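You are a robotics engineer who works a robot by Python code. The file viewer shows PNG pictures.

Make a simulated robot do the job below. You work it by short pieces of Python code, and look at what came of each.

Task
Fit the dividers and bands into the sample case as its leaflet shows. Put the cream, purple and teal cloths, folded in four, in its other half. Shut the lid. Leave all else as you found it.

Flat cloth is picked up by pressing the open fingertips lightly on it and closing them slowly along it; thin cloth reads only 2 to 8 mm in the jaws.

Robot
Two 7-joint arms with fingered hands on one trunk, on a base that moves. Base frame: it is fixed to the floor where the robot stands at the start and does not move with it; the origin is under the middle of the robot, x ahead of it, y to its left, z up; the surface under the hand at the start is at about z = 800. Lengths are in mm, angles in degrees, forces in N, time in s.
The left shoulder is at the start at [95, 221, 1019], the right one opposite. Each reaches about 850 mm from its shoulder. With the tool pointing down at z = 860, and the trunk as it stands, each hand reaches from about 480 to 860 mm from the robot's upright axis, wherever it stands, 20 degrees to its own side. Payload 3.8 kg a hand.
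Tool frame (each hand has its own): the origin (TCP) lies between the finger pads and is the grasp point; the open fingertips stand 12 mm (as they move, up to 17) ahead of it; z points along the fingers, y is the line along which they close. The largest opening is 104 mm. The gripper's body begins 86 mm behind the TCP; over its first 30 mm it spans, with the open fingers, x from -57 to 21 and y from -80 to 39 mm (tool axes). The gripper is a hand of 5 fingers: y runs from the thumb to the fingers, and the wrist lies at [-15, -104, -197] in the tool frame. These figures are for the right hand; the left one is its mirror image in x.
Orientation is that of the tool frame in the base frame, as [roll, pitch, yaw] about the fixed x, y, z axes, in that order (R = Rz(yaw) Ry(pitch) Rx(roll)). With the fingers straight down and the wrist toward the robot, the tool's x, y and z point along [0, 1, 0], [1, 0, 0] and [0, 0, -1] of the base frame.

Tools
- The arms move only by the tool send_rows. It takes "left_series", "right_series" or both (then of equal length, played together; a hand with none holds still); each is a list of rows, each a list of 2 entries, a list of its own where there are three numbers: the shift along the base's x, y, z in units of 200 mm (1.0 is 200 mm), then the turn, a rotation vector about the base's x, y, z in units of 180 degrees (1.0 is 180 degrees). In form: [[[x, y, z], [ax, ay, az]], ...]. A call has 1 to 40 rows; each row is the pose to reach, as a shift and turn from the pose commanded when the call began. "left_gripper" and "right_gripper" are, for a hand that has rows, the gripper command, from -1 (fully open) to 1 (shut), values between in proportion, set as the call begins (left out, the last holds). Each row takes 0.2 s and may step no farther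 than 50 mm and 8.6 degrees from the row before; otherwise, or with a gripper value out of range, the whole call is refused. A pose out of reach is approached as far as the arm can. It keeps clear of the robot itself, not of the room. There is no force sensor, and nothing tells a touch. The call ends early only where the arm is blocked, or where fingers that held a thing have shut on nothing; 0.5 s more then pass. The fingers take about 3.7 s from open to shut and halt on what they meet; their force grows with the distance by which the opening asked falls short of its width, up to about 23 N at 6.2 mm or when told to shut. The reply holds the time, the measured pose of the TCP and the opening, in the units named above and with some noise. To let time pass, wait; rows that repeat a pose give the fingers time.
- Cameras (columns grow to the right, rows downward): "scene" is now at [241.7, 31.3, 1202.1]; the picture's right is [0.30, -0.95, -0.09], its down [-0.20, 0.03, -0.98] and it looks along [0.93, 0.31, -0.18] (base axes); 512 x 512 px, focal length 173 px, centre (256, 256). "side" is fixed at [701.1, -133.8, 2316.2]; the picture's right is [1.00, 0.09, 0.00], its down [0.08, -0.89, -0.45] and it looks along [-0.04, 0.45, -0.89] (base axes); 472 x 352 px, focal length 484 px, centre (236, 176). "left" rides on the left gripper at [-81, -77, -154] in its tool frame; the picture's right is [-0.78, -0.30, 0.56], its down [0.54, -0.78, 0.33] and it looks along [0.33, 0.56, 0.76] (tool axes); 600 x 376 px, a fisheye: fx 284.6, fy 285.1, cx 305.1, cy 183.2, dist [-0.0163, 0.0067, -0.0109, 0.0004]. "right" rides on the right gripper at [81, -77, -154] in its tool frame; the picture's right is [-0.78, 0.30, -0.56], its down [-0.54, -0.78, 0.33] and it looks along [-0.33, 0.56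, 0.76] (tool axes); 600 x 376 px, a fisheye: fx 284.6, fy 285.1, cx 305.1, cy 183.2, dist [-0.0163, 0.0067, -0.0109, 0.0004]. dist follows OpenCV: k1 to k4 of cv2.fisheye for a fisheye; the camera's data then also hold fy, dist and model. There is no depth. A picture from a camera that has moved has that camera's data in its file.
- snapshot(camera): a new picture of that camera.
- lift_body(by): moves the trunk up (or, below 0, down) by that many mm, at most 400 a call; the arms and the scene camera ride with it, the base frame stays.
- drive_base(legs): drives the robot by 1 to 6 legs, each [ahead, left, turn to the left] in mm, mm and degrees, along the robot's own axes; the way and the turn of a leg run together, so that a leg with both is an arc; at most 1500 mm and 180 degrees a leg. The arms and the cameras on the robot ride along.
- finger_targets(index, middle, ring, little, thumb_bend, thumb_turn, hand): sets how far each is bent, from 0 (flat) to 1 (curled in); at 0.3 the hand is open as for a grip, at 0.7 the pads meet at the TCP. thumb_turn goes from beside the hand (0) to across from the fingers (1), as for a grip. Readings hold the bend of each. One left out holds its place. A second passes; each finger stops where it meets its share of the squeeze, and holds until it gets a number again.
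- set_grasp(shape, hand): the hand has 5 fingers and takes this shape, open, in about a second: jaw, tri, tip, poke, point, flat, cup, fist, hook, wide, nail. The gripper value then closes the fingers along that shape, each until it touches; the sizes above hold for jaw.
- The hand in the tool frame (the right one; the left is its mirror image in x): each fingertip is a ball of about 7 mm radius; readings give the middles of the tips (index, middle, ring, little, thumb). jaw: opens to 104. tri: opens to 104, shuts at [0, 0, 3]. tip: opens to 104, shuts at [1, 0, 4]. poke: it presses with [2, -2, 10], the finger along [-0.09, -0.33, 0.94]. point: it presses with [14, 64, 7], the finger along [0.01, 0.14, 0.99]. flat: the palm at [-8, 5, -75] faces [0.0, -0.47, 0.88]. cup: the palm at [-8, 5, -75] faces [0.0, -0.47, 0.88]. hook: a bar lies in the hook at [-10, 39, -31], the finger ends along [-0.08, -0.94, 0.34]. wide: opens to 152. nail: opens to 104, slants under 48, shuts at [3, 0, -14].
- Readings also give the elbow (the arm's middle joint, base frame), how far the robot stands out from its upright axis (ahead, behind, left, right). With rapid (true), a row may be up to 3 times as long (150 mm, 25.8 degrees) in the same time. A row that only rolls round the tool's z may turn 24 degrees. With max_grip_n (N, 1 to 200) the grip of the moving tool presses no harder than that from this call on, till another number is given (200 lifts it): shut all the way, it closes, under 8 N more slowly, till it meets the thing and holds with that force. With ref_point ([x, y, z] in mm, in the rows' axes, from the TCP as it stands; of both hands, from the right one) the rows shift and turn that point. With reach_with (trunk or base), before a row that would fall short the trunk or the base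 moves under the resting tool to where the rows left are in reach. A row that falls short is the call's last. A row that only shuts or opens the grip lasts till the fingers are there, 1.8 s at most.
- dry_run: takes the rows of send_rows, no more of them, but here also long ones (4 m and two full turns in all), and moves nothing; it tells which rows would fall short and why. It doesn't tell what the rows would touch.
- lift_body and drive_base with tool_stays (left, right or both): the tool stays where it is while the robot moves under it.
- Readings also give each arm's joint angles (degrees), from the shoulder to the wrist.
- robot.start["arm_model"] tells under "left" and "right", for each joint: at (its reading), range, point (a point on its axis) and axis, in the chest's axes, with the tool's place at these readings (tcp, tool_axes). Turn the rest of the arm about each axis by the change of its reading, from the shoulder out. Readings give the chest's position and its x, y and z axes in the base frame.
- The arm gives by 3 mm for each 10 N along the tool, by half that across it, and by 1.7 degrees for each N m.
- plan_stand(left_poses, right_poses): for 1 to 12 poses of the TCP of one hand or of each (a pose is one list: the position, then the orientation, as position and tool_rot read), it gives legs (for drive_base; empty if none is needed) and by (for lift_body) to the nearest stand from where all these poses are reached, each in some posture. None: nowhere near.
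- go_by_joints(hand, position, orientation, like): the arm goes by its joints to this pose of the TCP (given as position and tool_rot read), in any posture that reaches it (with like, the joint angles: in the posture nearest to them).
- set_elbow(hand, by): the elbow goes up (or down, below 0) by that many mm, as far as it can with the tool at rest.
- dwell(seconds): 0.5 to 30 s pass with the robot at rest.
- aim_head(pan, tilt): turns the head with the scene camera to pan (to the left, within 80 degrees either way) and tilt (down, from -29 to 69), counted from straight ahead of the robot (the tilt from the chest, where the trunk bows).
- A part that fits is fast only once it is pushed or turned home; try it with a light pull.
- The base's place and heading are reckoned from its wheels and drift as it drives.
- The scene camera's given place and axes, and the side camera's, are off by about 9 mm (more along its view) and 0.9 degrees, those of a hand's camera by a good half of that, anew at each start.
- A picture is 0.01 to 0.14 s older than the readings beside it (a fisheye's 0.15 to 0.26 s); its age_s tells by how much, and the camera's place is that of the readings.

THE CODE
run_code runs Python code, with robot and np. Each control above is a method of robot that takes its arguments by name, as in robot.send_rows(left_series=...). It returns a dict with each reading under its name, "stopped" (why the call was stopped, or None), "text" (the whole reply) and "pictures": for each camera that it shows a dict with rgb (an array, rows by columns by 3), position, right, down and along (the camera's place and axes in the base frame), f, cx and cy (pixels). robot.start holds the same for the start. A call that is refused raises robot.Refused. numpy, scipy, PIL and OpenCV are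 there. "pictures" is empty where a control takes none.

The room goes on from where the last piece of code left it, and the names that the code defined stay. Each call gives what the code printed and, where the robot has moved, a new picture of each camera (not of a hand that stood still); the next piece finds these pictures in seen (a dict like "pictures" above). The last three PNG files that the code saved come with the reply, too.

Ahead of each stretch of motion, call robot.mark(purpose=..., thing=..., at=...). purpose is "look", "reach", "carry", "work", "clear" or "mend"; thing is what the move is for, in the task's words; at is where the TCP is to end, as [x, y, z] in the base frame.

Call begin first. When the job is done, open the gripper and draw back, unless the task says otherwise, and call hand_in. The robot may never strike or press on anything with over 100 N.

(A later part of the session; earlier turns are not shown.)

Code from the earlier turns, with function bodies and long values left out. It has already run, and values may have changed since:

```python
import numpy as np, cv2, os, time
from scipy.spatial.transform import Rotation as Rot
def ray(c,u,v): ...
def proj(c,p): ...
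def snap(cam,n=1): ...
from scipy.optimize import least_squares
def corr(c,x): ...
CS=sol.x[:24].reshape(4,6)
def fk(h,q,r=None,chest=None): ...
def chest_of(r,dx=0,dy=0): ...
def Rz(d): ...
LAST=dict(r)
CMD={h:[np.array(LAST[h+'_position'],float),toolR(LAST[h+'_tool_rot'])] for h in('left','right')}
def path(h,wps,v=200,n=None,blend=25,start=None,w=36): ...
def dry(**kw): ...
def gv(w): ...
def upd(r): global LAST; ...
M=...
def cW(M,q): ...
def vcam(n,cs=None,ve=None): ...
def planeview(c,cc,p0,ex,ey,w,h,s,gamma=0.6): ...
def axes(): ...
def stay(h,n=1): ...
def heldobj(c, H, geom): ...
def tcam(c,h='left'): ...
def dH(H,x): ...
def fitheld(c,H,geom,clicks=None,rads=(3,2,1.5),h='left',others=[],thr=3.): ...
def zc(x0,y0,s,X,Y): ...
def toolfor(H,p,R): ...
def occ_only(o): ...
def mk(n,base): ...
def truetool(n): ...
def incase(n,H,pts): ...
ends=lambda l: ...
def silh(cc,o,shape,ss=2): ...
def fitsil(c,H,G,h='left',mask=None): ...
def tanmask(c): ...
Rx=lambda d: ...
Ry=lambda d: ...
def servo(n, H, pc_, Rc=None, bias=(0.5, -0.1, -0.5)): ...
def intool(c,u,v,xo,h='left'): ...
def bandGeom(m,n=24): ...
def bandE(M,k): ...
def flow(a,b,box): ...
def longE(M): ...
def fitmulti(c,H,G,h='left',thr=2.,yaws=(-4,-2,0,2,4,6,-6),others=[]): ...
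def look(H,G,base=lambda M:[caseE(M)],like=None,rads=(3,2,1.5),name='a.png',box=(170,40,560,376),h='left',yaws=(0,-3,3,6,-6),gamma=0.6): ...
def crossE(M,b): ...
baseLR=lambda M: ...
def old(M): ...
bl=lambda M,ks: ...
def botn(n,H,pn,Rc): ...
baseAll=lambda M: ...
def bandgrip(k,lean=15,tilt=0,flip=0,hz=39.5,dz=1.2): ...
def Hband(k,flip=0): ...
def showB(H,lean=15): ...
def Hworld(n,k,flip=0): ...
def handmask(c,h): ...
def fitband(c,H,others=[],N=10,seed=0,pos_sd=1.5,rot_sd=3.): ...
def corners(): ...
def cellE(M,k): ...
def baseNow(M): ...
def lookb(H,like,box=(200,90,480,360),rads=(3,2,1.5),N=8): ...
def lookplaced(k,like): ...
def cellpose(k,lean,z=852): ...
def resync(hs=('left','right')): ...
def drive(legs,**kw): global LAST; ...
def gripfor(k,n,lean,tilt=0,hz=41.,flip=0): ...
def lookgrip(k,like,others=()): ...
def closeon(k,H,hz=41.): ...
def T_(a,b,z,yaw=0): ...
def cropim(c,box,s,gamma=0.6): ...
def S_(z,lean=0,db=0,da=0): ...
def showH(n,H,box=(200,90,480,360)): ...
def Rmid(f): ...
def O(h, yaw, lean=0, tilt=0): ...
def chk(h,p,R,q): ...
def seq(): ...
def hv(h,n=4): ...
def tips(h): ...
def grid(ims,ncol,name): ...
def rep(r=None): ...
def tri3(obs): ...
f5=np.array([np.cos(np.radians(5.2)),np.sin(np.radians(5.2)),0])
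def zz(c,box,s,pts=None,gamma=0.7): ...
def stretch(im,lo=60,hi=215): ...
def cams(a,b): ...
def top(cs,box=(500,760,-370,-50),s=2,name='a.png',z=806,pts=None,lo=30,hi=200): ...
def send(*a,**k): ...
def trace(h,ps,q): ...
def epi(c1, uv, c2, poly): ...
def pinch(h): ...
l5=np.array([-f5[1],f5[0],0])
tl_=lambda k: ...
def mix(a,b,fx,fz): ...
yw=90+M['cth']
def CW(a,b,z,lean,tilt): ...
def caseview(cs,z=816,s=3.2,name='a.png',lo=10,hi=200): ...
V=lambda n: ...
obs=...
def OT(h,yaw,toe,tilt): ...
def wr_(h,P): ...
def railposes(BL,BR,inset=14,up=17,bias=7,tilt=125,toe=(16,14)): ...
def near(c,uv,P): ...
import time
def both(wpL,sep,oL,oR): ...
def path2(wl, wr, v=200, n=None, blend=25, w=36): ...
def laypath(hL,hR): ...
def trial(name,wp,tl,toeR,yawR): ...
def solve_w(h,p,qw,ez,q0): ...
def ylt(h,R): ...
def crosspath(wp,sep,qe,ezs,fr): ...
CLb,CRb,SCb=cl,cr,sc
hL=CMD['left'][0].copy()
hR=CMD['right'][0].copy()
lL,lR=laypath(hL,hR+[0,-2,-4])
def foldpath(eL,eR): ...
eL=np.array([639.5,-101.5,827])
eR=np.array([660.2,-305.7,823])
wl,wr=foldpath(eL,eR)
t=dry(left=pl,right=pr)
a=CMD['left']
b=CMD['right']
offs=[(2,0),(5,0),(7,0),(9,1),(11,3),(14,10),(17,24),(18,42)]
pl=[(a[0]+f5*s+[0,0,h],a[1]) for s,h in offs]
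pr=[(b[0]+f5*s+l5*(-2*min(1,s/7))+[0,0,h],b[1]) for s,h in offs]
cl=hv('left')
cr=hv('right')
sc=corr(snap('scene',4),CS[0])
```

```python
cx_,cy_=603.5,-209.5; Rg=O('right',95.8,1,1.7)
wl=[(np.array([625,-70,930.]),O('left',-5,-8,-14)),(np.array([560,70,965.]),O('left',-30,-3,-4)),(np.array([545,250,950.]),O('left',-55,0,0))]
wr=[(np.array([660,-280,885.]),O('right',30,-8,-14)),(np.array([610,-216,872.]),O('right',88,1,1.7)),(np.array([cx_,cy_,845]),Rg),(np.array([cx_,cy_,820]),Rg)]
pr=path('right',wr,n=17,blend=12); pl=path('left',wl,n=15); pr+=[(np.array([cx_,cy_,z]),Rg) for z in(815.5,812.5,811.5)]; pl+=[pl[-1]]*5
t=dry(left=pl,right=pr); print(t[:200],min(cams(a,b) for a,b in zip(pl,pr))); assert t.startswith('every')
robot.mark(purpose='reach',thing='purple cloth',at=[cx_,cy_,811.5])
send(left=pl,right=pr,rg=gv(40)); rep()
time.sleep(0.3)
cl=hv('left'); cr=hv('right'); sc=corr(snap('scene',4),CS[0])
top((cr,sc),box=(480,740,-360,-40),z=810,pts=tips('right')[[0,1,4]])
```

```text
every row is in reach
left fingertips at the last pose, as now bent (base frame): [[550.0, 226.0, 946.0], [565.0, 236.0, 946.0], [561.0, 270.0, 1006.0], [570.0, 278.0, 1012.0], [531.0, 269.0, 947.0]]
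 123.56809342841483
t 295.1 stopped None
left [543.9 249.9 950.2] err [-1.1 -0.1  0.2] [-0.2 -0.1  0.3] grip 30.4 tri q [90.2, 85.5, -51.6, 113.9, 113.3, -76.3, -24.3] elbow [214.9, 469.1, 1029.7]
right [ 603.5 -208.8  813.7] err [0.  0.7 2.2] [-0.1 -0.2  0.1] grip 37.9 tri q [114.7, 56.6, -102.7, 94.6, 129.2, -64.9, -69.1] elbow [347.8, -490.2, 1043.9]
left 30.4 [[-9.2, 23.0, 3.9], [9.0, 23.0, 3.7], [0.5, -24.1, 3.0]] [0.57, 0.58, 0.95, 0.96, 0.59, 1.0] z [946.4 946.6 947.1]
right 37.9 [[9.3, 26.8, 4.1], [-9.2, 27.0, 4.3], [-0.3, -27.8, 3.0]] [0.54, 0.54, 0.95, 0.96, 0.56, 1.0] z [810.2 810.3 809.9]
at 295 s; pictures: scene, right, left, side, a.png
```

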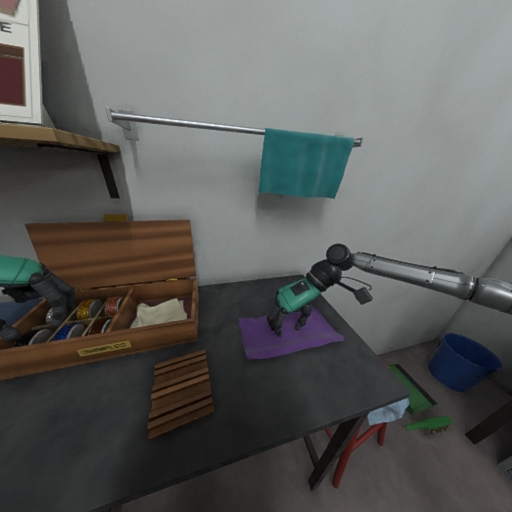

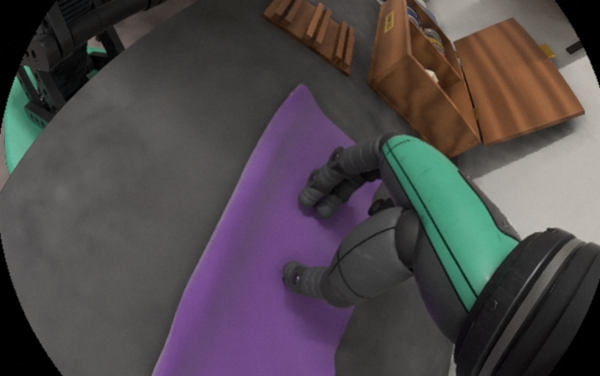

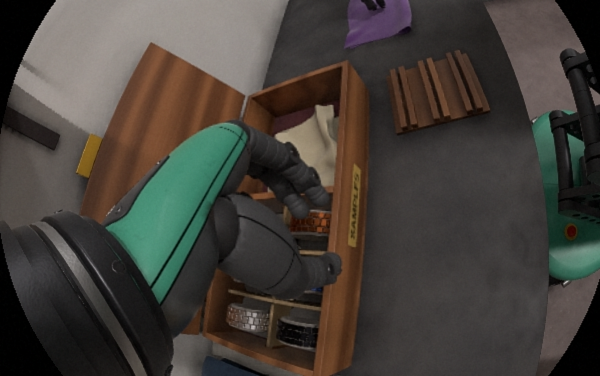

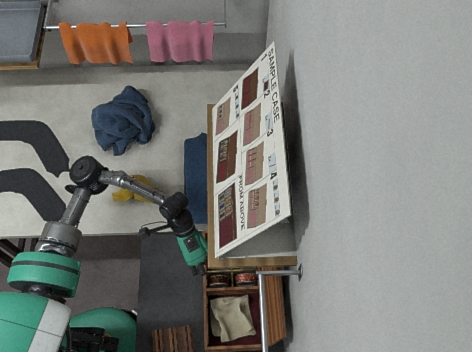

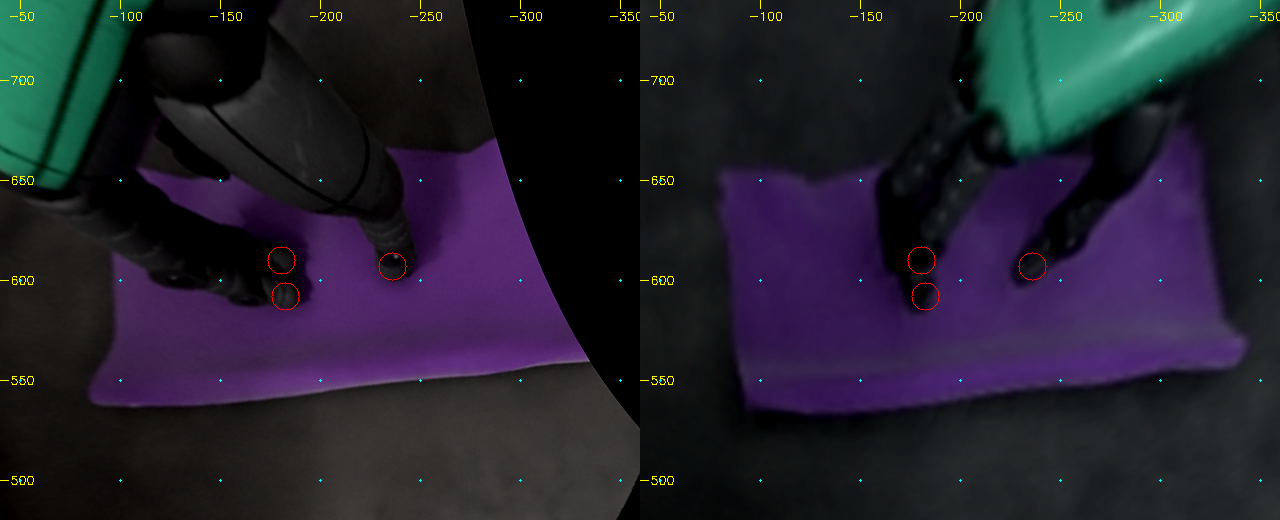

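```python
send(right=stay('right',2),rg=1,max_grip_n=10); rep()
p=CMD['right'][0].copy()
robot.mark(purpose='work',thing='purple cloth',at=[float(p[0]),float(p[1]),float(p[2]+56)])
send(right=[(p+[0,0,h],Rg) for h in(8,20,38,56)]); rep()
time.sleep(0.4)
cl=hv('left'); cr=hv('right'); sc=corr(snap('scene',4),CS[0])
grid([zz(sc,(220,260,360,380),4.5),zz(cl,(320,0,440,80),5)],2,'a.png')
```

```text
t 297.7 stopped None
right [ 603.7 -208.6  813.7] err [0.2 0.9 2.2] [-0.1 -0.2  0.1] grip 0.0 tri q [114.7, 56.6, -102.7, 94.6, 129.2, -64.9, -69.2] elbow [347.8, -490.2, 1043.9]
left 30.4 [[-9.2, 23.0, 3.9], [9.0, 23.0, 3.7], [0.5, -24.1, 3.0]] [0.57, 0.58, 0.95, 0.96, 0.59, 1.0] z [946.5 946.7 947.2]
right 0.0 [[8.8, -0.7, 3.3], [-9.3, 3.4, 4.4], [-0.2, -13.1, 3.2]] [0.71, 0.71, 1.0, 1.0, 0.67, 1.0] z [810.2 809.6 810.1]
t 299.0 stopped None
right [ 603.1 -209.   867.5] err [-0.4  0.5  0. ] [ 0.  -0.1  0. ] grip 0.0 tri q [120.1, 56.7, -101.0, 94.4, 131.3, -70.0, -65.7] elbow [344.8, -490.9, 1061.0]
left 30.4 [[-9.2, 23.0, 3.9], [9.0, 23.0, 3.7], [0.5, -24.1, 3.0]] [0.57, 0.58, 0.95, 0.96, 0.59, 1.0] z [946.7 946.9 947.4]
right 0.0 [[8.8, -0.7, 3.3], [-9.3, 3.4, 4.4], [-0.2, -13.1, 3.2]] [0.71, 0.71, 1.0, 1.0, 0.67, 1.0] z [864.  863.4 863.9]
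at 299 s; pictures: scene, right, side, a.png
```

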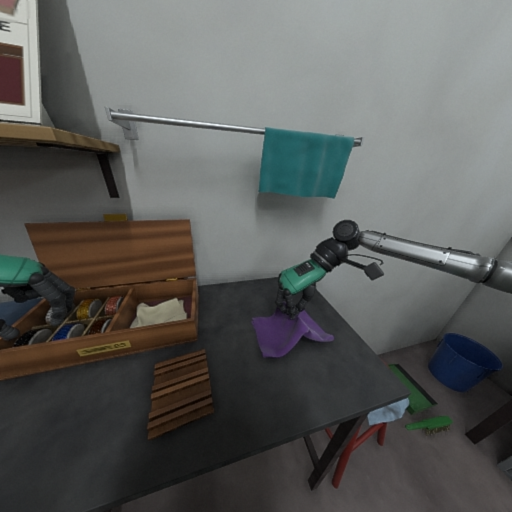

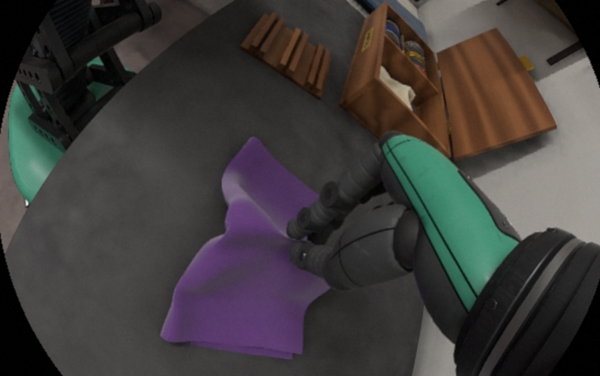

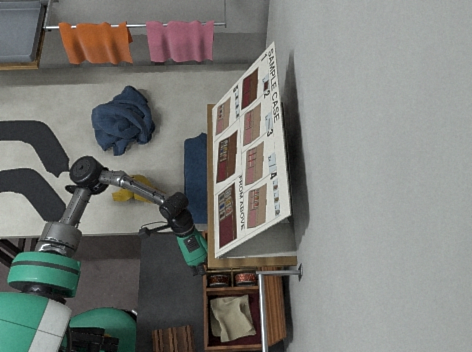

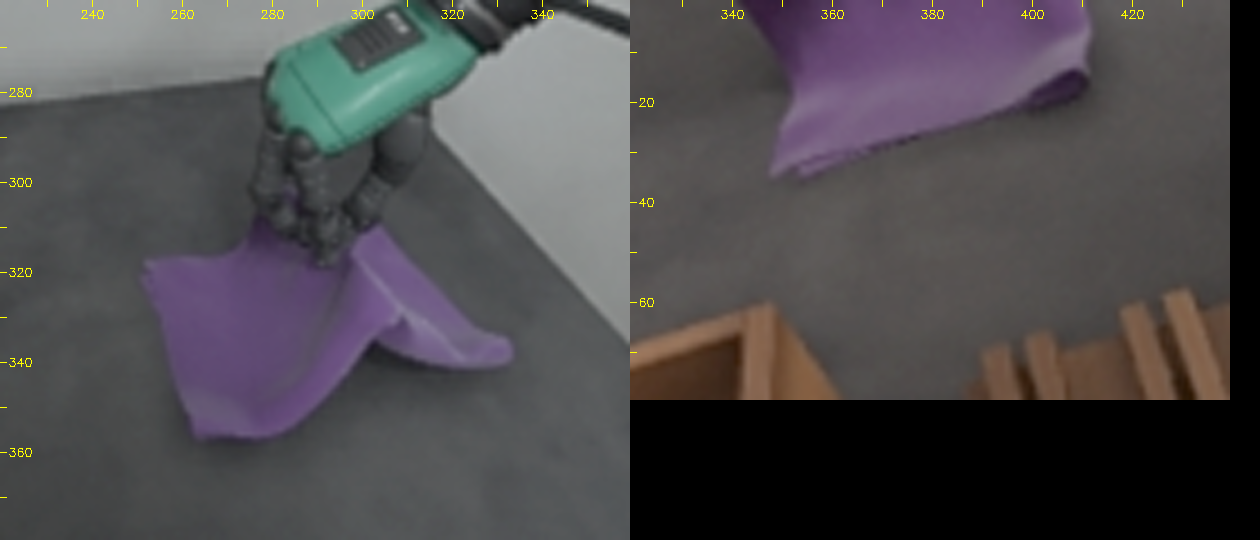

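```python
print(yw,cW(M,(-14,-290,950)))
wr=[(np.array([604,-207,925.]),O('right',96,6,1)),(np.array([615,-160,980.]),O('right',yw,14,0))]
pr=path('right',wr,v=120,blend=15); t=dry(right=pr); print(len(pr),t[:40]); assert t.startswith('every')
robot.mark(purpose='carry',thing='purple cloth',at=[615,-160,980])
send(right=pr); rep()
time.sleep(0.8)
cl=hv('left'); cr=hv('right'); sc=corr(snap('scene',4),CS[0])
grid([zz(sc,(220,230,340,350),5),zz(cl,(260,0,400,80),4.5),zz(cr,(190,150,380,340),3.2)],2,'a.png')
```

```text
97.64061503812518 [686.6 -74.9 950. ]
8 every row is in reach
right fingertips a
t 301.1 stopped None
right [ 614.  -159.2  979.9] err [-1.   0.8 -0.1] [-0.   0.3  0.2] grip 0.0 tri q [129.8, 52.2, -94.4, 96.7, 128.2, -69.6, -58.7] elbow [352.0, -474.8, 1101.1]
left 30.4 [[-9.2, 23.0, 3.9], [9.0, 23.0, 3.7], [0.5, -24.1, 3.0]] [0.57, 0.58, 0.95, 0.96, 0.59, 1.0] z [946.3 946.5 947. ]
right 0.0 [[8.8, -0.7, 3.3], [-9.3, 3.4, 4.4], [-0.2, -13.1, 3.2]] [0.71, 0.71, 1.0, 1.0, 0.67, 1.0] z [974.6 977.8 976.8]
at 303 s; pictures: scene, right, side, a.png
```

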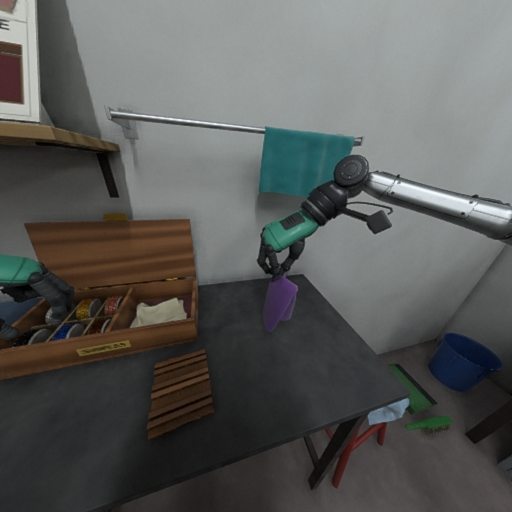

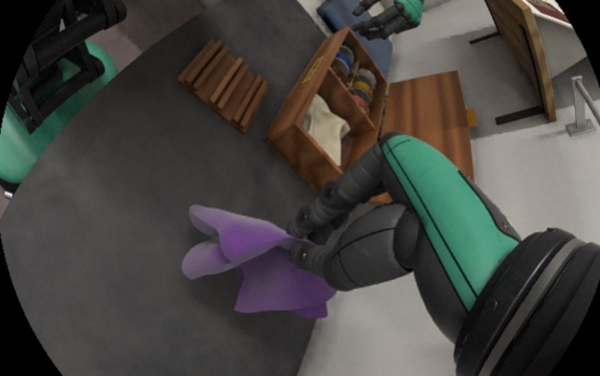

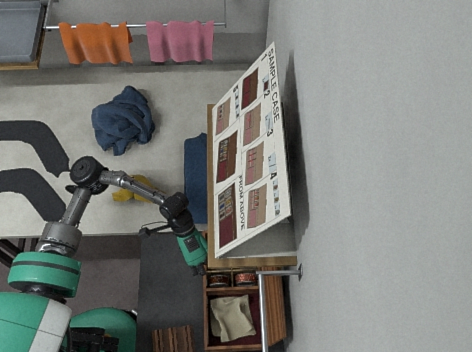

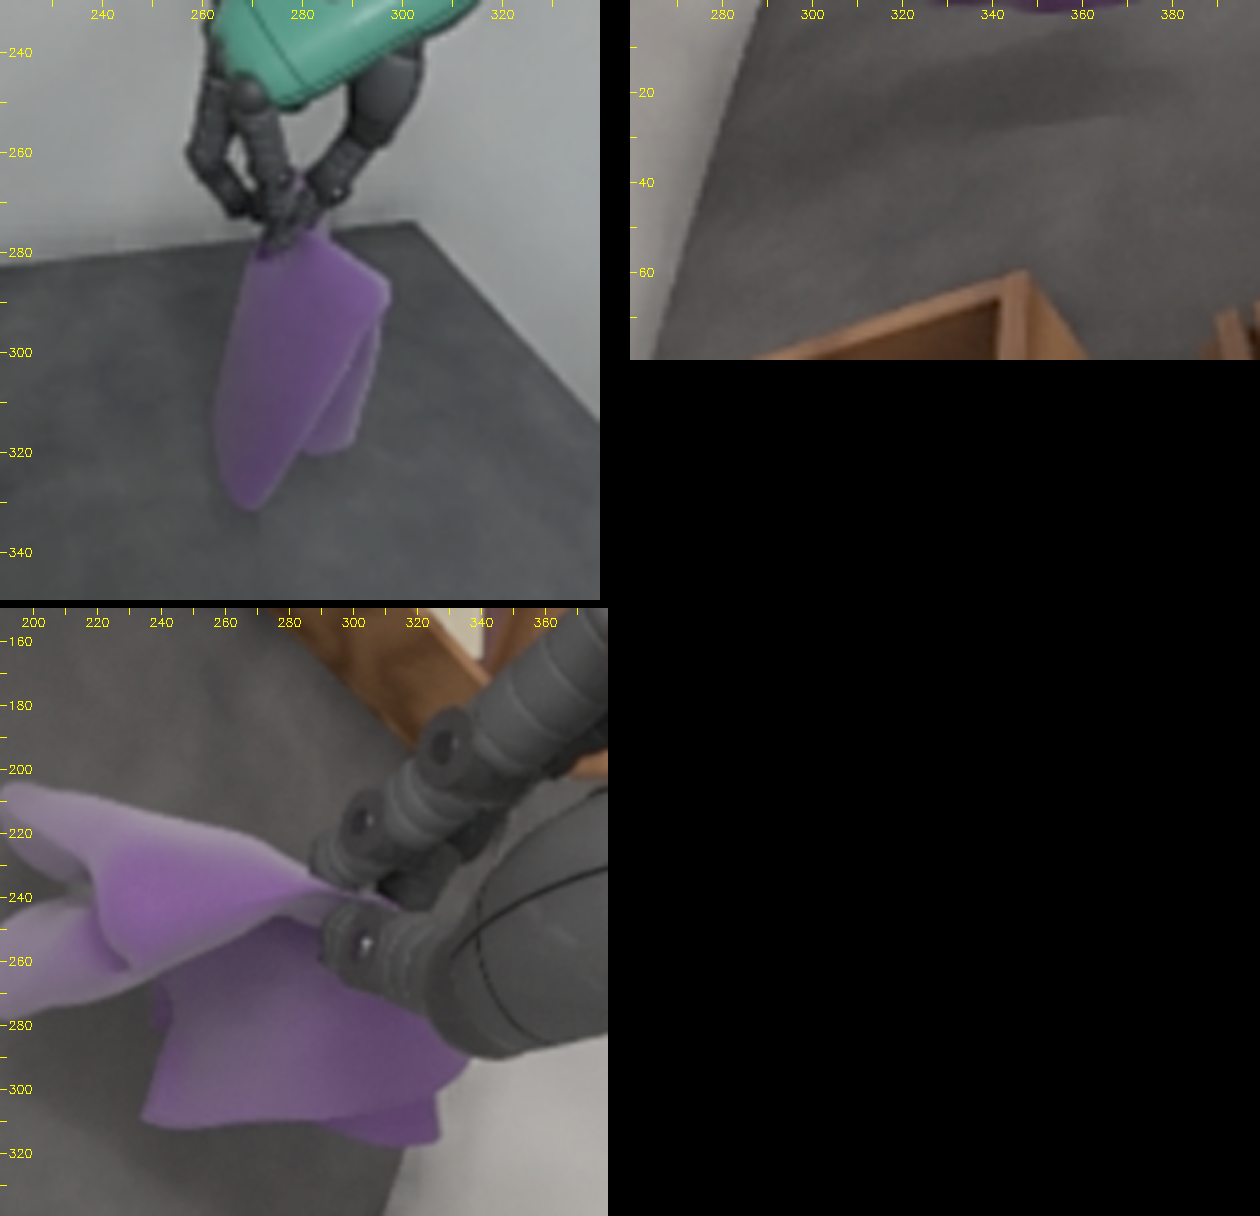

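```python
wr=[CW(-6,-290,950,14,0),CW(0,-190,934,14,2),CW(0,-140,910,14,6),CW(0,-100,884,14,11),CW(0,-68,862,14,15),CW(0,-45,848,14,17)]
pr=path('right',wr,v=130,blend=15); t=dry(right=pr); print(len(pr),t[:40]); assert t.startswith('every')
robot.mark(purpose='carry',thing='purple cloth',at=[float(x) for x in wr[-1][0]])
send(right=pr); rep()
time.sleep(0.6)
cl=hv('left'); cr=hv('right'); sc=corr(snap('scene',4),CS[0]); sd=corr(snap('side',4),CS[3])
caseview((cl,cr,sc,sd),z=835)
```

```text
17 every row is in reach
right fingertips a
t 307.2 stopped None
right [667.6 170.4 847.4] err [-0.3  0.6 -0.6] [ 0.  -0.2 -0.2] grip 0.0 tri q [105.9, 2.5, -91.9, 59.1, 127.9, -43.4, -65.7] elbow [457.9, -246.0, 1018.0]
left 30.4 [[-9.2, 23.0, 3.9], [9.0, 23.0, 3.7], [0.5, -24.1, 3.0]] [0.57, 0.58, 0.95, 0.96, 0.59, 1.0] z [946.3 946.5 947. ]
right 0.0 [[8.8, -0.7, 3.3], [-9.3, 3.4, 4.4], [-0.2, -13.1, 3.2]] [0.71, 0.71, 1.0, 1.0, 0.67, 1.0] z [842.  846.6 840.8]
at 307 s; pictures: scene, right, side, a.png
```

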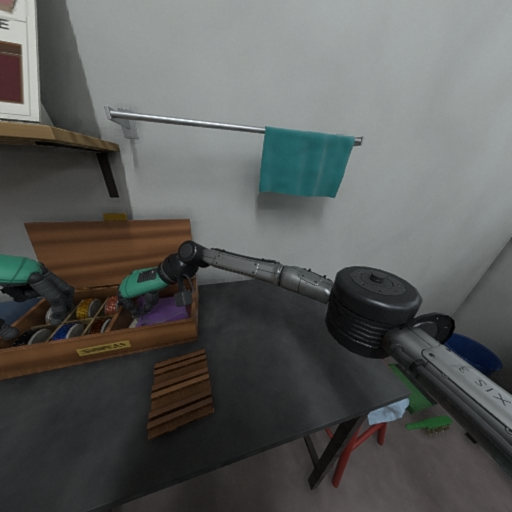

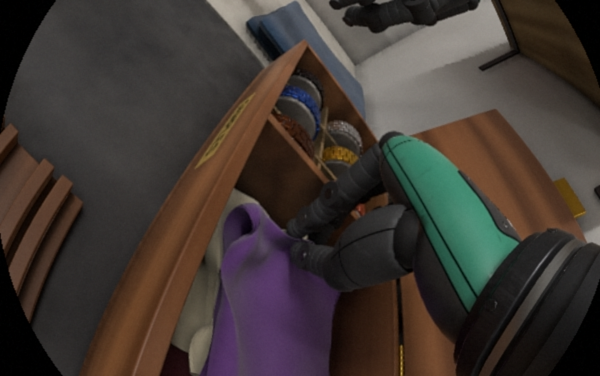

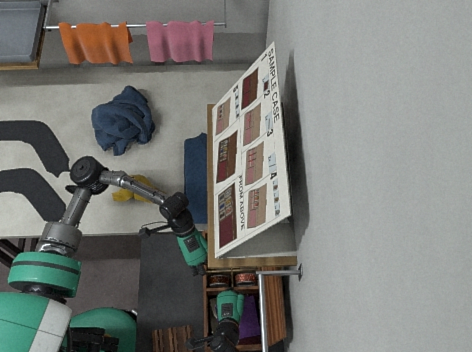

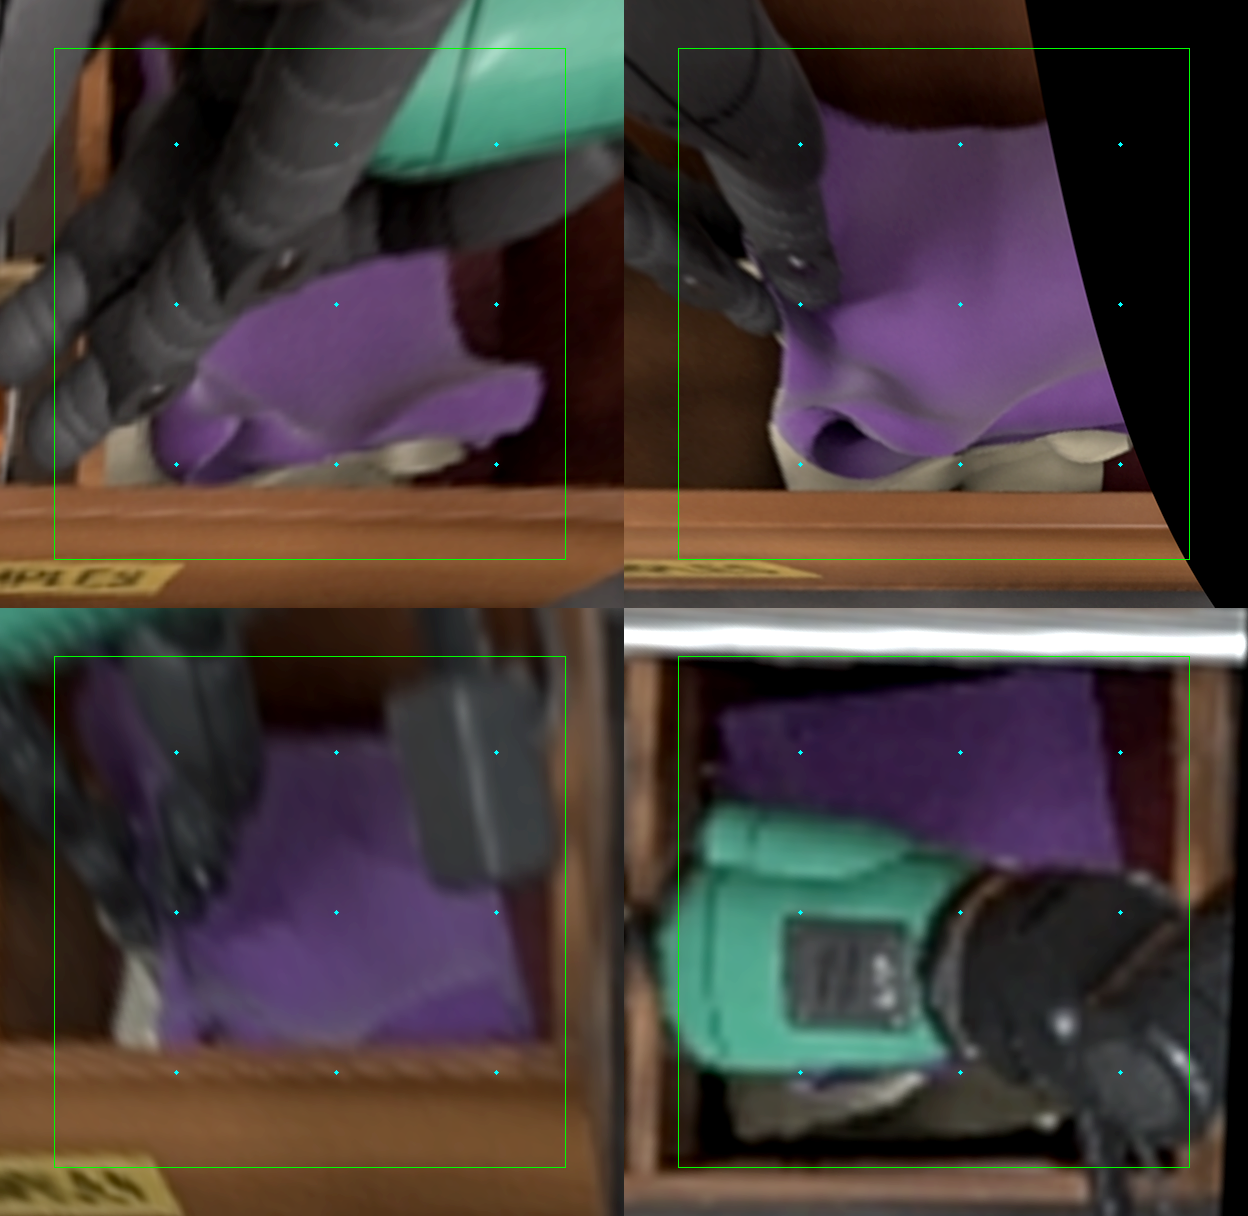

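```python
p,R_=CMD['right'][0].copy(),CMD['right'][1]
robot.mark(purpose='clear',thing='purple cloth',at=[float(x) for x in p+[-12,-70,95]])
upd(robot.finger_targets(thumb_bend=0.52,hand='right'))
wr=[(p+[0,-2,14],R_),(p+[0,-12,52],R_),(p+[-12,-70,88],O('right',80,10,18))]
pr=path('right',wr,v=130,blend=10); t=dry(right=pr); print(len(pr),t[:40]); assert t.startswith('every')
send(right=pr); rep()
time.sleep(0.4)
cl=hv('left'); cr=hv('right'); sc=corr(snap('scene',4),CS[0]); sd=corr(snap('side',4),CS[3])
caseview((cl,cr,sc,sd),z=835)
```

```text
7 every row is in reach
right fingertips a
t 310.1 stopped None
right [655.4 100.8 936. ] err [-0.5  1.   0. ] [ 0.3 -0.1  0.2] grip 12.4 fingers q [125.0, 19.5, -102.4, 84.3, 125.3, -31.5, -33.6] elbow [438.0, -333.2, 1106.8]
left 30.4 [[-9.2, 23.0, 3.9], [9.0, 23.0, 3.7], [0.5, -24.1, 3.0]] [0.57, 0.58, 0.95, 0.96, 0.59, 1.0] z [946.2 946.4 946.9]
right 12.4 [[5.6, -8.0, 0.0], [-9.6, -4.9, -1.0], [-3.8, -33.2, 3.0]] [0.73, 0.74, 1.0, 1.0, 0.58, 1.0] z [932.6 937.1 923.6]
at 310 s; pictures: scene, right, side, a.png
```

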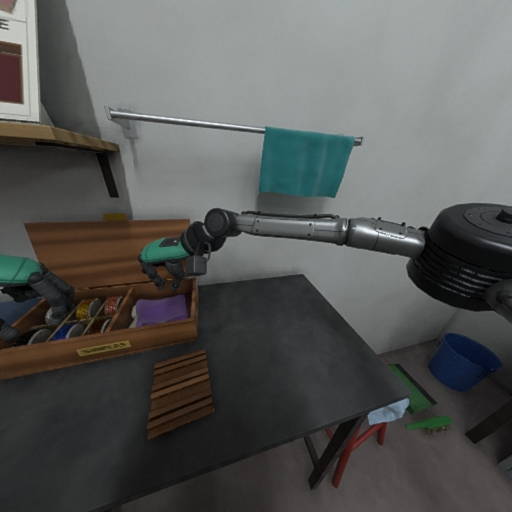

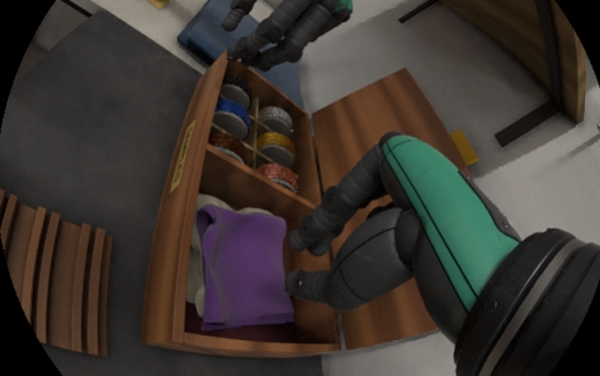

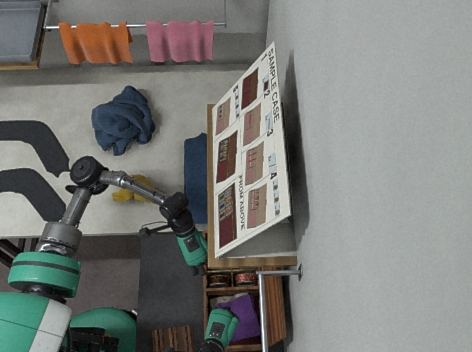

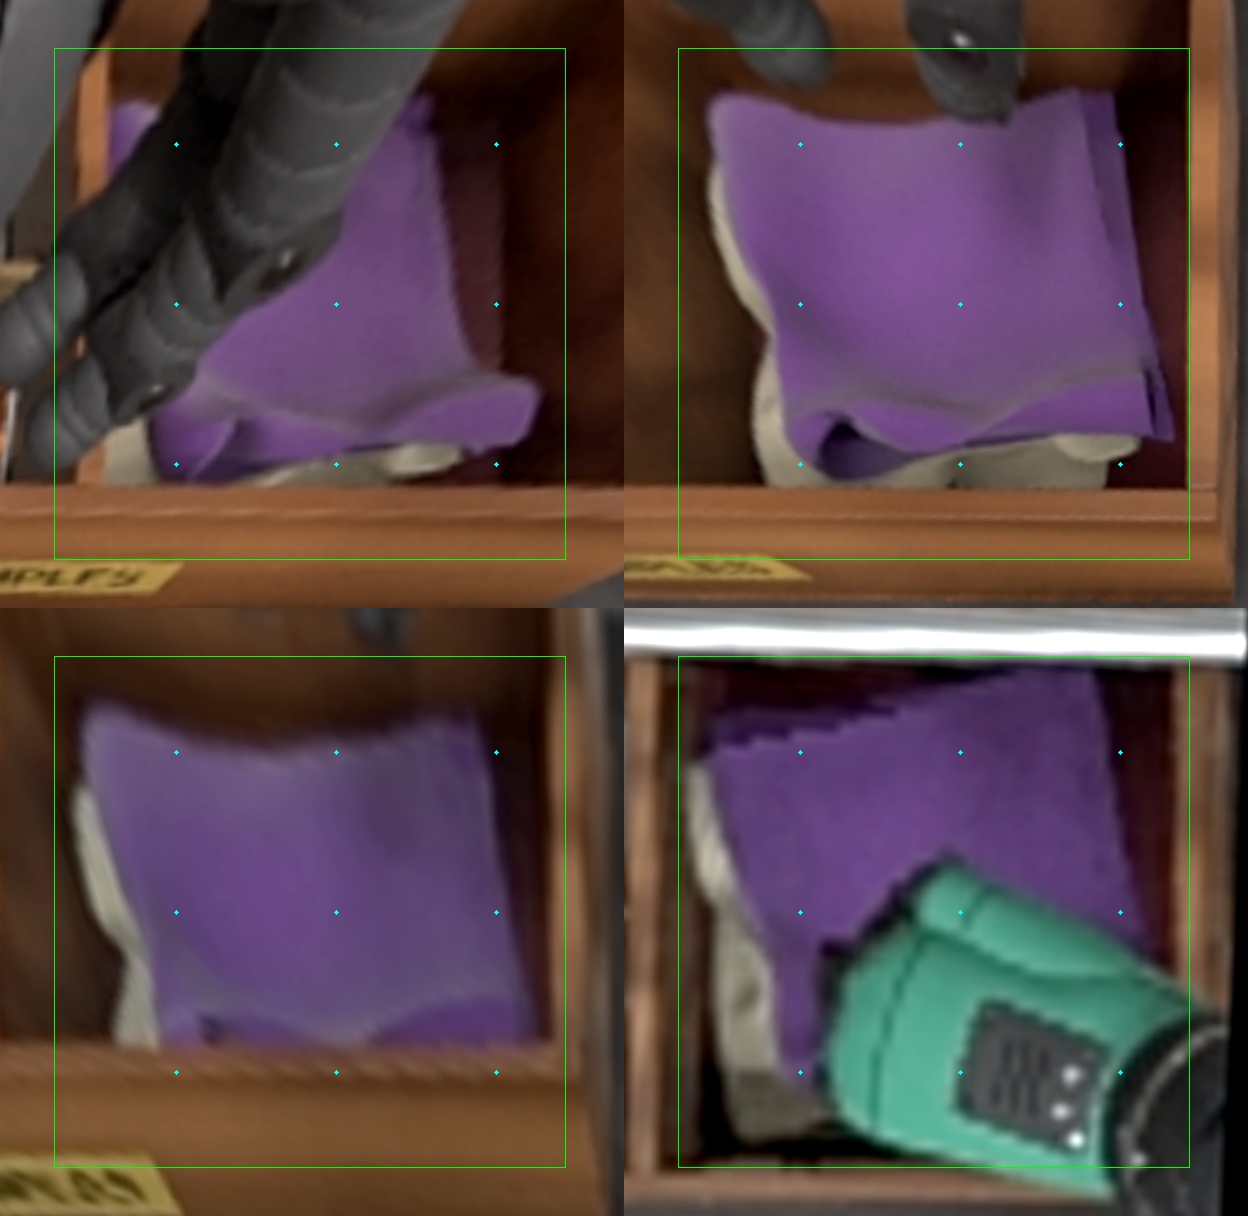

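```python
def cv2px(c,x,y,z=835,s=3.2): return proj(c,cW(M,(95-y/s,5-x/s,z)))
def tricv(l):
    P,e=tri3([(c,*cv2px(c,x,y)) for c,x,y in l]); d=Rz(M['cth']).T@(P-[M['cx'],M['cy'],0]); return d.round(),e
print('front right top',tricv([(cl,537,385),(cr,1143-624,365),(sc,520,1000-608)]))
print('front left loop',tricv([(cl,240,418),(cr,835-624,412),(sc,212,1017-608)]))
print('back left',tricv([(cl,122,103),(cr,725-624,95),(sc,95,707-608)]))
print('back right',tricv([(cl,430,95),(cr,1112-624,93),(sc,472,712-608)]))
tBL,e=tri3(obs['tBL']+[(CLb,316.5,60),(CRb,206.3,24.7)]); print(tBL,e)
tBR=tri3(obs['tBR'])[0]; print(tBR)
# the hem's right corner on the rail's plane
d=ray(sc,334.3,197.3); 
for k in(-8,0,8):
    n_=np.array([.993,.115,0]); s=((tBL+k*n_-sc['position'])@n_)/(d@n_); print((sc['position']+s*d).round(1),proj(CRb,sc['position']+s*d))
```

```text
front right top (array([ -27., -159.,  839.]), [1.0, 5.1, 1.4])
front left loop (array([-40., -66., 842.]), [0.7, 1.5, 0.6])
back left (array([ 58., -30., 841.]), [0.5, 1.7, 1.0])
back right (array([  81., -141.,  820.]), [0.4, 2.1, 0.8])
[ 760.7 -136.8 1131.7] [0.2, 0.8, 1.0, 0.4, 5.0, 0.4]
[ 786.6 -364.5 1116.9]
[ 778.4 -359.5 1118.8] [417.9 153.4]
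[ 787.1 -364.8 1117.7] [420.4 153.1]
[ 795.8 -370.2 1116.6] [422.8 152.7]
at 310 s; pictures: none, as the robot has not moved
```

```python
L,R,nrm,u,yaw=railposes(tBL.copy(),tBR.copy(),tilt=122); print(L[0],R[0],yaw)
aL=L[0]-42*nrm+[0,3,-58]; aR=R[0]-42*nrm+[0,0,-56]
wl=[(np.array([580,150,985.]),O('left',-48,-3,20)),(np.array([650,0,1025.]),O('left',-32,-4,52)),(np.array([705,-115,1065.]),O('left',-20,-2,76)),(aL,OT('left',0,18,92))]
wr=[(np.array([665,-50,970.]),O('right',62,4,34)),(np.array([700,-230,1010.]),O('right',42,2,60)),(np.array([735,-325,1050.]),O('right',30,0,80)),(aR,OT('right',8,16,94))]
pl,pr=path2(wl,wr,v=220,blend=25)
preL=(L[0]-36*nrm-[0,0,12],L[1]); preR=(R[0]-36*nrm-[0,0,12],R[1])
ql=path('left',[preL,L],n=9,blend=12,start=pl[-1]); qr=path('right',[preR,R],n=9,blend=12,start=pr[-1])
t=dry(left=pl+ql,right=pr+qr); print(len(pl),t[:300]); print([round(cams(a,b)) for a,b in zip(pl,pr)],[round(np.linalg.norm(a[0]-b[0])) for a,b in zip(pl,pr)])
assert t.startswith('every')
robot.mark(purpose='reach',thing='teal cloth',at=[float(x) for x in L[0]])
send(left=pl,right=pr,lg=gv(62),rg=gv(62),max_grip_n=10); rep()
time.sleep(0.3)
cl=hv('left'); cr=hv('right'); sc=corr(snap('scene',6),CS[0])
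P=np.array([tBL,tBR])
grid([zz(cl,(270,160,360,230),7,P),zz(cl,(460,90,550,160),7,P),zz(cr,(90,100,180,170),7,P),zz(cr,(280,170,370,240),7,P)],2,'a.png')
```

```text
[ 769.2 -149.9 1148.7] [ 791.9 -349.8 1133.9] 6.486868359782827
17 every row is in reach
left fingertips at the last pose, as now bent (base frame): [[759.0, -161.0, 1169.0], [761.0, -143.0, 1172.0], [728.0, -115.0, 1118.0], [725.0, -102.0, 1116.0], [784.0, -149.0, 1130.0]]
right fingertips at the last pose, as now bent (base frame): [[794.0, -343.0, 1126.0], [797.
[300, 314, 329, 342, 349, 348, 343, 336, 326, 310, 286, 260, 232, 205, 186, 172, 164] [190, 196, 204, 213, 219, 222, 225, 229, 233, 234, 229, 223, 217, 212, 209, 206, 205]
t 314.1 stopped None
left [ 727.1 -152.  1090.8] err [-0.4 -0.3  0.1] [-0.1 -0.2  0.1] grip 62.5 tri q [74.4, 10.7, -62.0, 95.1, -66.9, -47.9, 96.2] elbow [419.1, 208.0, 878.9]
right [ 750.3 -353.8 1077.9] err [ 0.1  0.7 -0. ] [ 0.2 -0.1  0.2] grip 62.5 tri q [41.9, 26.6, 9.6, 95.2, 139.0, -26.7, -96.8] elbow [300.0, -397.0, 800.9]
left 62.5 [[-9.5, 37.9, 3.6], [8.8, 37.5, 3.6], [0.0, -39.9, 3.2]] [0.46, 0.46, 0.95, 0.96, 0.46, 1.0] z [1128.7 1128.5 1051. ]
right 62.5 [[9.7, 38.7, 3.5], [-9.3, 38.5, 3.9], [-0.2, -39.9, 3.5]] [0.46, 0.46, 0.95, 0.96, 0.46, 1.0] z [1116.6 1116.7 1038.4]
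at 314 s; pictures: scene, right, left, side, a.png
```

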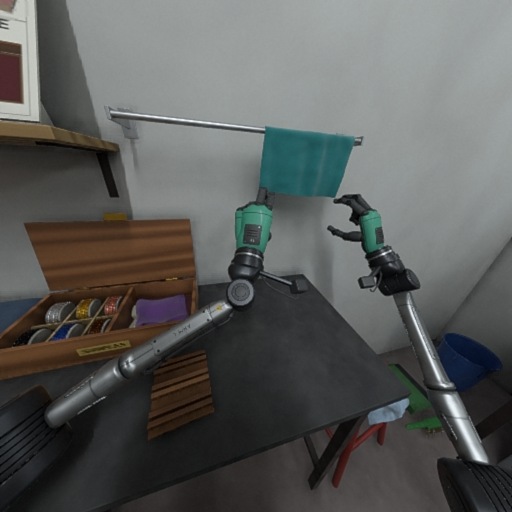

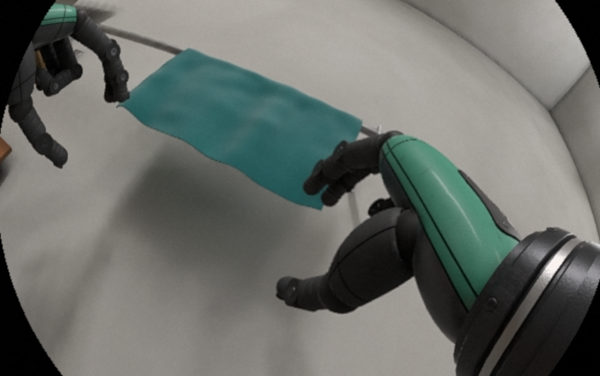

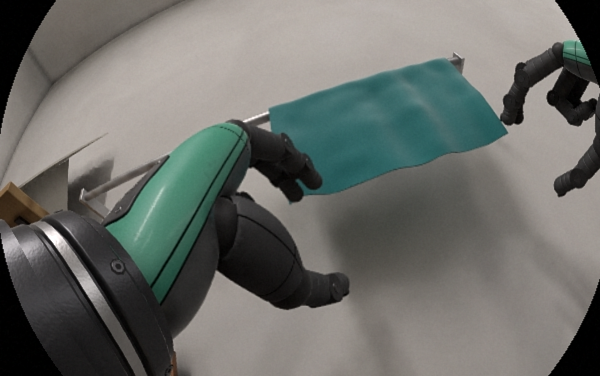

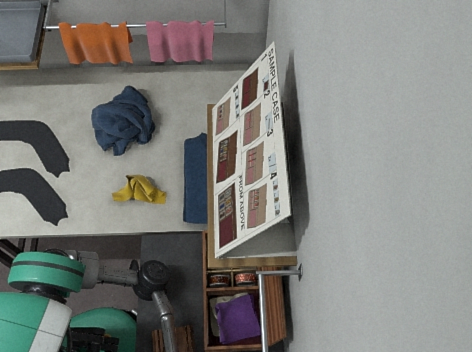

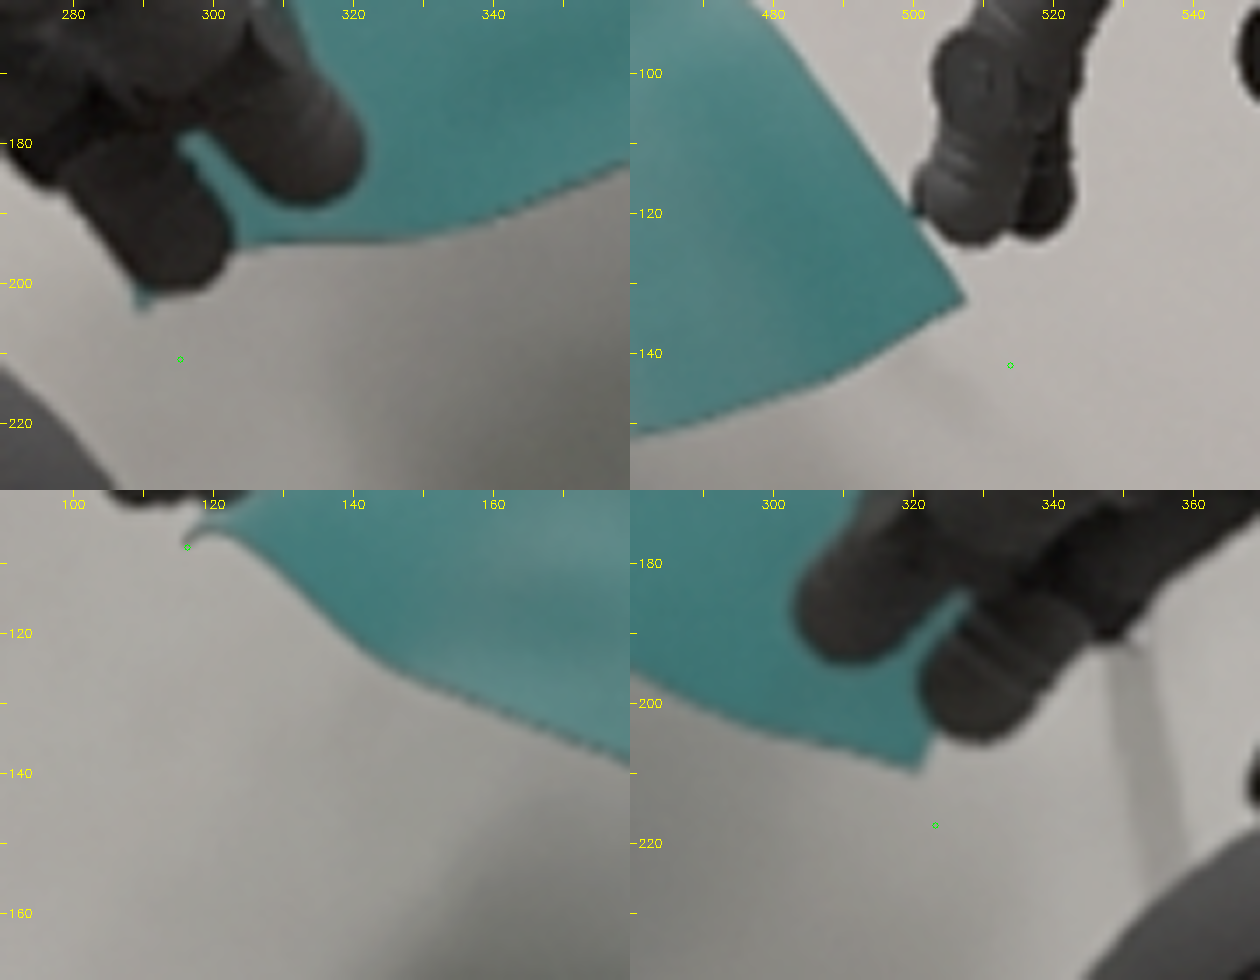

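```python
ch=chest_of(LAST); print(ch[0],LAST['left_elbow'],LAST['right_elbow'])
def ike(h,P,ez,q0):
    def f(q):
        a,b,pts,_=fk(h,q,chest=ch); return np.r_[a-P[0],Rot.from_matrix(b@P[1].T).as_rotvec()*300,(pts[3][2]-ez)*0.3,0.002*(q-q0)]
    s=least_squares(f,q0); pts=fk(h,s.x,chest=ch)[2]; return s.x,np.linalg.norm(s.fun[:6]),pts
BLl=near(cl,(289.3,204.5),tBL); BRr=near(cr,(321,210),tBR); print(BLl,BRr,tri3([(cl,289.3,204.5),(cr,115.5,107.5)]),tri3([(cl,507.7,132.5),(cr,321,210)]),tri3([(sc,334.3,197.3),(cr,321,210)]))
L,R,nrm,u,yaw=railposes(BLl.copy(),BRr.copy(),tilt=122); print(L[0],R[0])
for h,P in(('right',R),('left',L)):
    for nm,PP in(('now',CMD[h]),('end',P)):
        q=np.array(LAST[h+'_joint angles'],float)
        for ez in(800,850,900,950,1000,1050):
            q,e,pts=ike(h,PP,ez,q); print(h,nm,ez,q.round(),round(e,1),pts[3].round(),pts[5].round())
```

```text
[ 127.6  -40.8 1035.6] [419.1, 208.0, 878.9] [300.0, -397.0, 800.9]
[ 756.5 -134.3 1137.2] [ 783.8 -360.6 1121.6] (array([ 761.4, -133.2, 1136.4]), [3.9, 3.3]) (array([ 782.6, -361.1, 1124.3]), [2.9, 3.5]) (array([ 779. , -360. , 1118.3]), [0.0, 0.2])
[ 765.2 -147.4 1154.2] [ 789.1 -345.9 1138.6]
right now 800 [ 42.  26.  10.  95. 136. -27. -95.] 0.0 [ 301. -394.  800.] [ 584. -447.  961.]
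right now 850 [  41.   46.   -6.   95.  196.  -22. -139.] 0.0 [ 275. -471.  850.] [ 584. -447.  961.]
right now 900 [  46.   59.  -21.   95.  229.  -29. -162.] 0.0 [ 266. -508.  900.] [ 584. -447.  961.]
right now 950 [  61.   69.  -44.   95.  248.  -38. -172.] 0.0 [ 265. -528.  950.] [ 584. -447.  961.]
right now 1000 [  92.   74.  -82.   95.  261.  -47. -176.] 0.0 [ 269. -536. 1000.] [ 584. -447.  961.]
right now 1050 [ 129.   72. -126.   95.  272.  -57. -177.] 0.0 [ 278. -532. 1050.] [ 584. -447.  961.]
right end 800 [  63.   12.   11.   67.  158.  -54. -135.] 4.7 [ 389. -329.  846.] [ 688. -418.  950.]
right end 850 [  64.   12.   11.   65.  158.  -55. -135.] 0.1 [ 392. -330.  851.] [ 693. -420.  950.]
right end 900 [  78.  -11.   53.   64.  106.  -74. -117.] 0.0 [ 429. -230.  900.] [ 693. -420.  950.]
right end 950 [  91.  -17.   75.   64.   86.  -85. -116.] 0.0 [ 444. -206.  950.] [ 693. -420.  950.]
right end 1000 [ 103.  -18.   96.   64.   67.  -96. -118.] 0.0 [ 452. -202. 1000.] [ 693. -420.  950.]
right end 1050 [ 115.  -14.  118.   64.   48. -105. -124.] 0.0 [ 454. -217. 1050.] [ 693. -420.  950.]
left now 800 [ 50. -12. -34.  95. -88. -18.  84.] 0.0 [339. 103. 800.] [548. -77. 980.]
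left now 850 [ 67.   6. -54.  95. -72. -41.  92.] 0.0 [402. 188. 850.] [548. -77. 980.]
left now 900 [ 80.  13. -67.  95. -63. -52.  99.] 0.0 [429. 220. 900.] [548. -77. 980.]
left now 950 [ 91.  16. -80.  95. -56. -61. 105.] 0.0 [445. 235. 950.] [548. -77. 980.]
left now 1000 [102.  17. -92.  95. -49. -69. 112.] 0.0 [ 453.  238. 1000.] [548. -77. 980.]
left now 1050 [ 114.   16. -104.   95.  -41.  -76.  119.] 0.0 [ 454.  231. 1050.] [548. -77. 980.]
left end 800 [  63.  -22.  -20.   64. -179.  -42.  155.] 5.9 [378.  63. 859.] [650. -88. 967.]
left end 850 [  64.  -22.  -19.   62. -179.  -43.  155.] 1.5 [381.  61. 864.] [654. -91. 967.]
left end 900 [  64.  -45.   17.   62. -233.  -52.  180.] 0.0 [341. -20. 900.] [656. -91. 967.]
left end 950 [  76.  -57.   49.   62. -259.  -64.  186.] 0.0 [329. -52. 950.] [656. -91. 967.]
left end 1000 [  98.  -61.   86.   62. -279.  -75.  186.] 0.0 [ 329.  -63. 1000.] [656. -91. 967.]
left end 1050 [ 121.  -58.  125.   62. -298.  -85.  183.] 0.0 [ 339.  -56. 1050.] [656. -91. 967.]
at 314 s; pictures: none, as the robot has not moved
```

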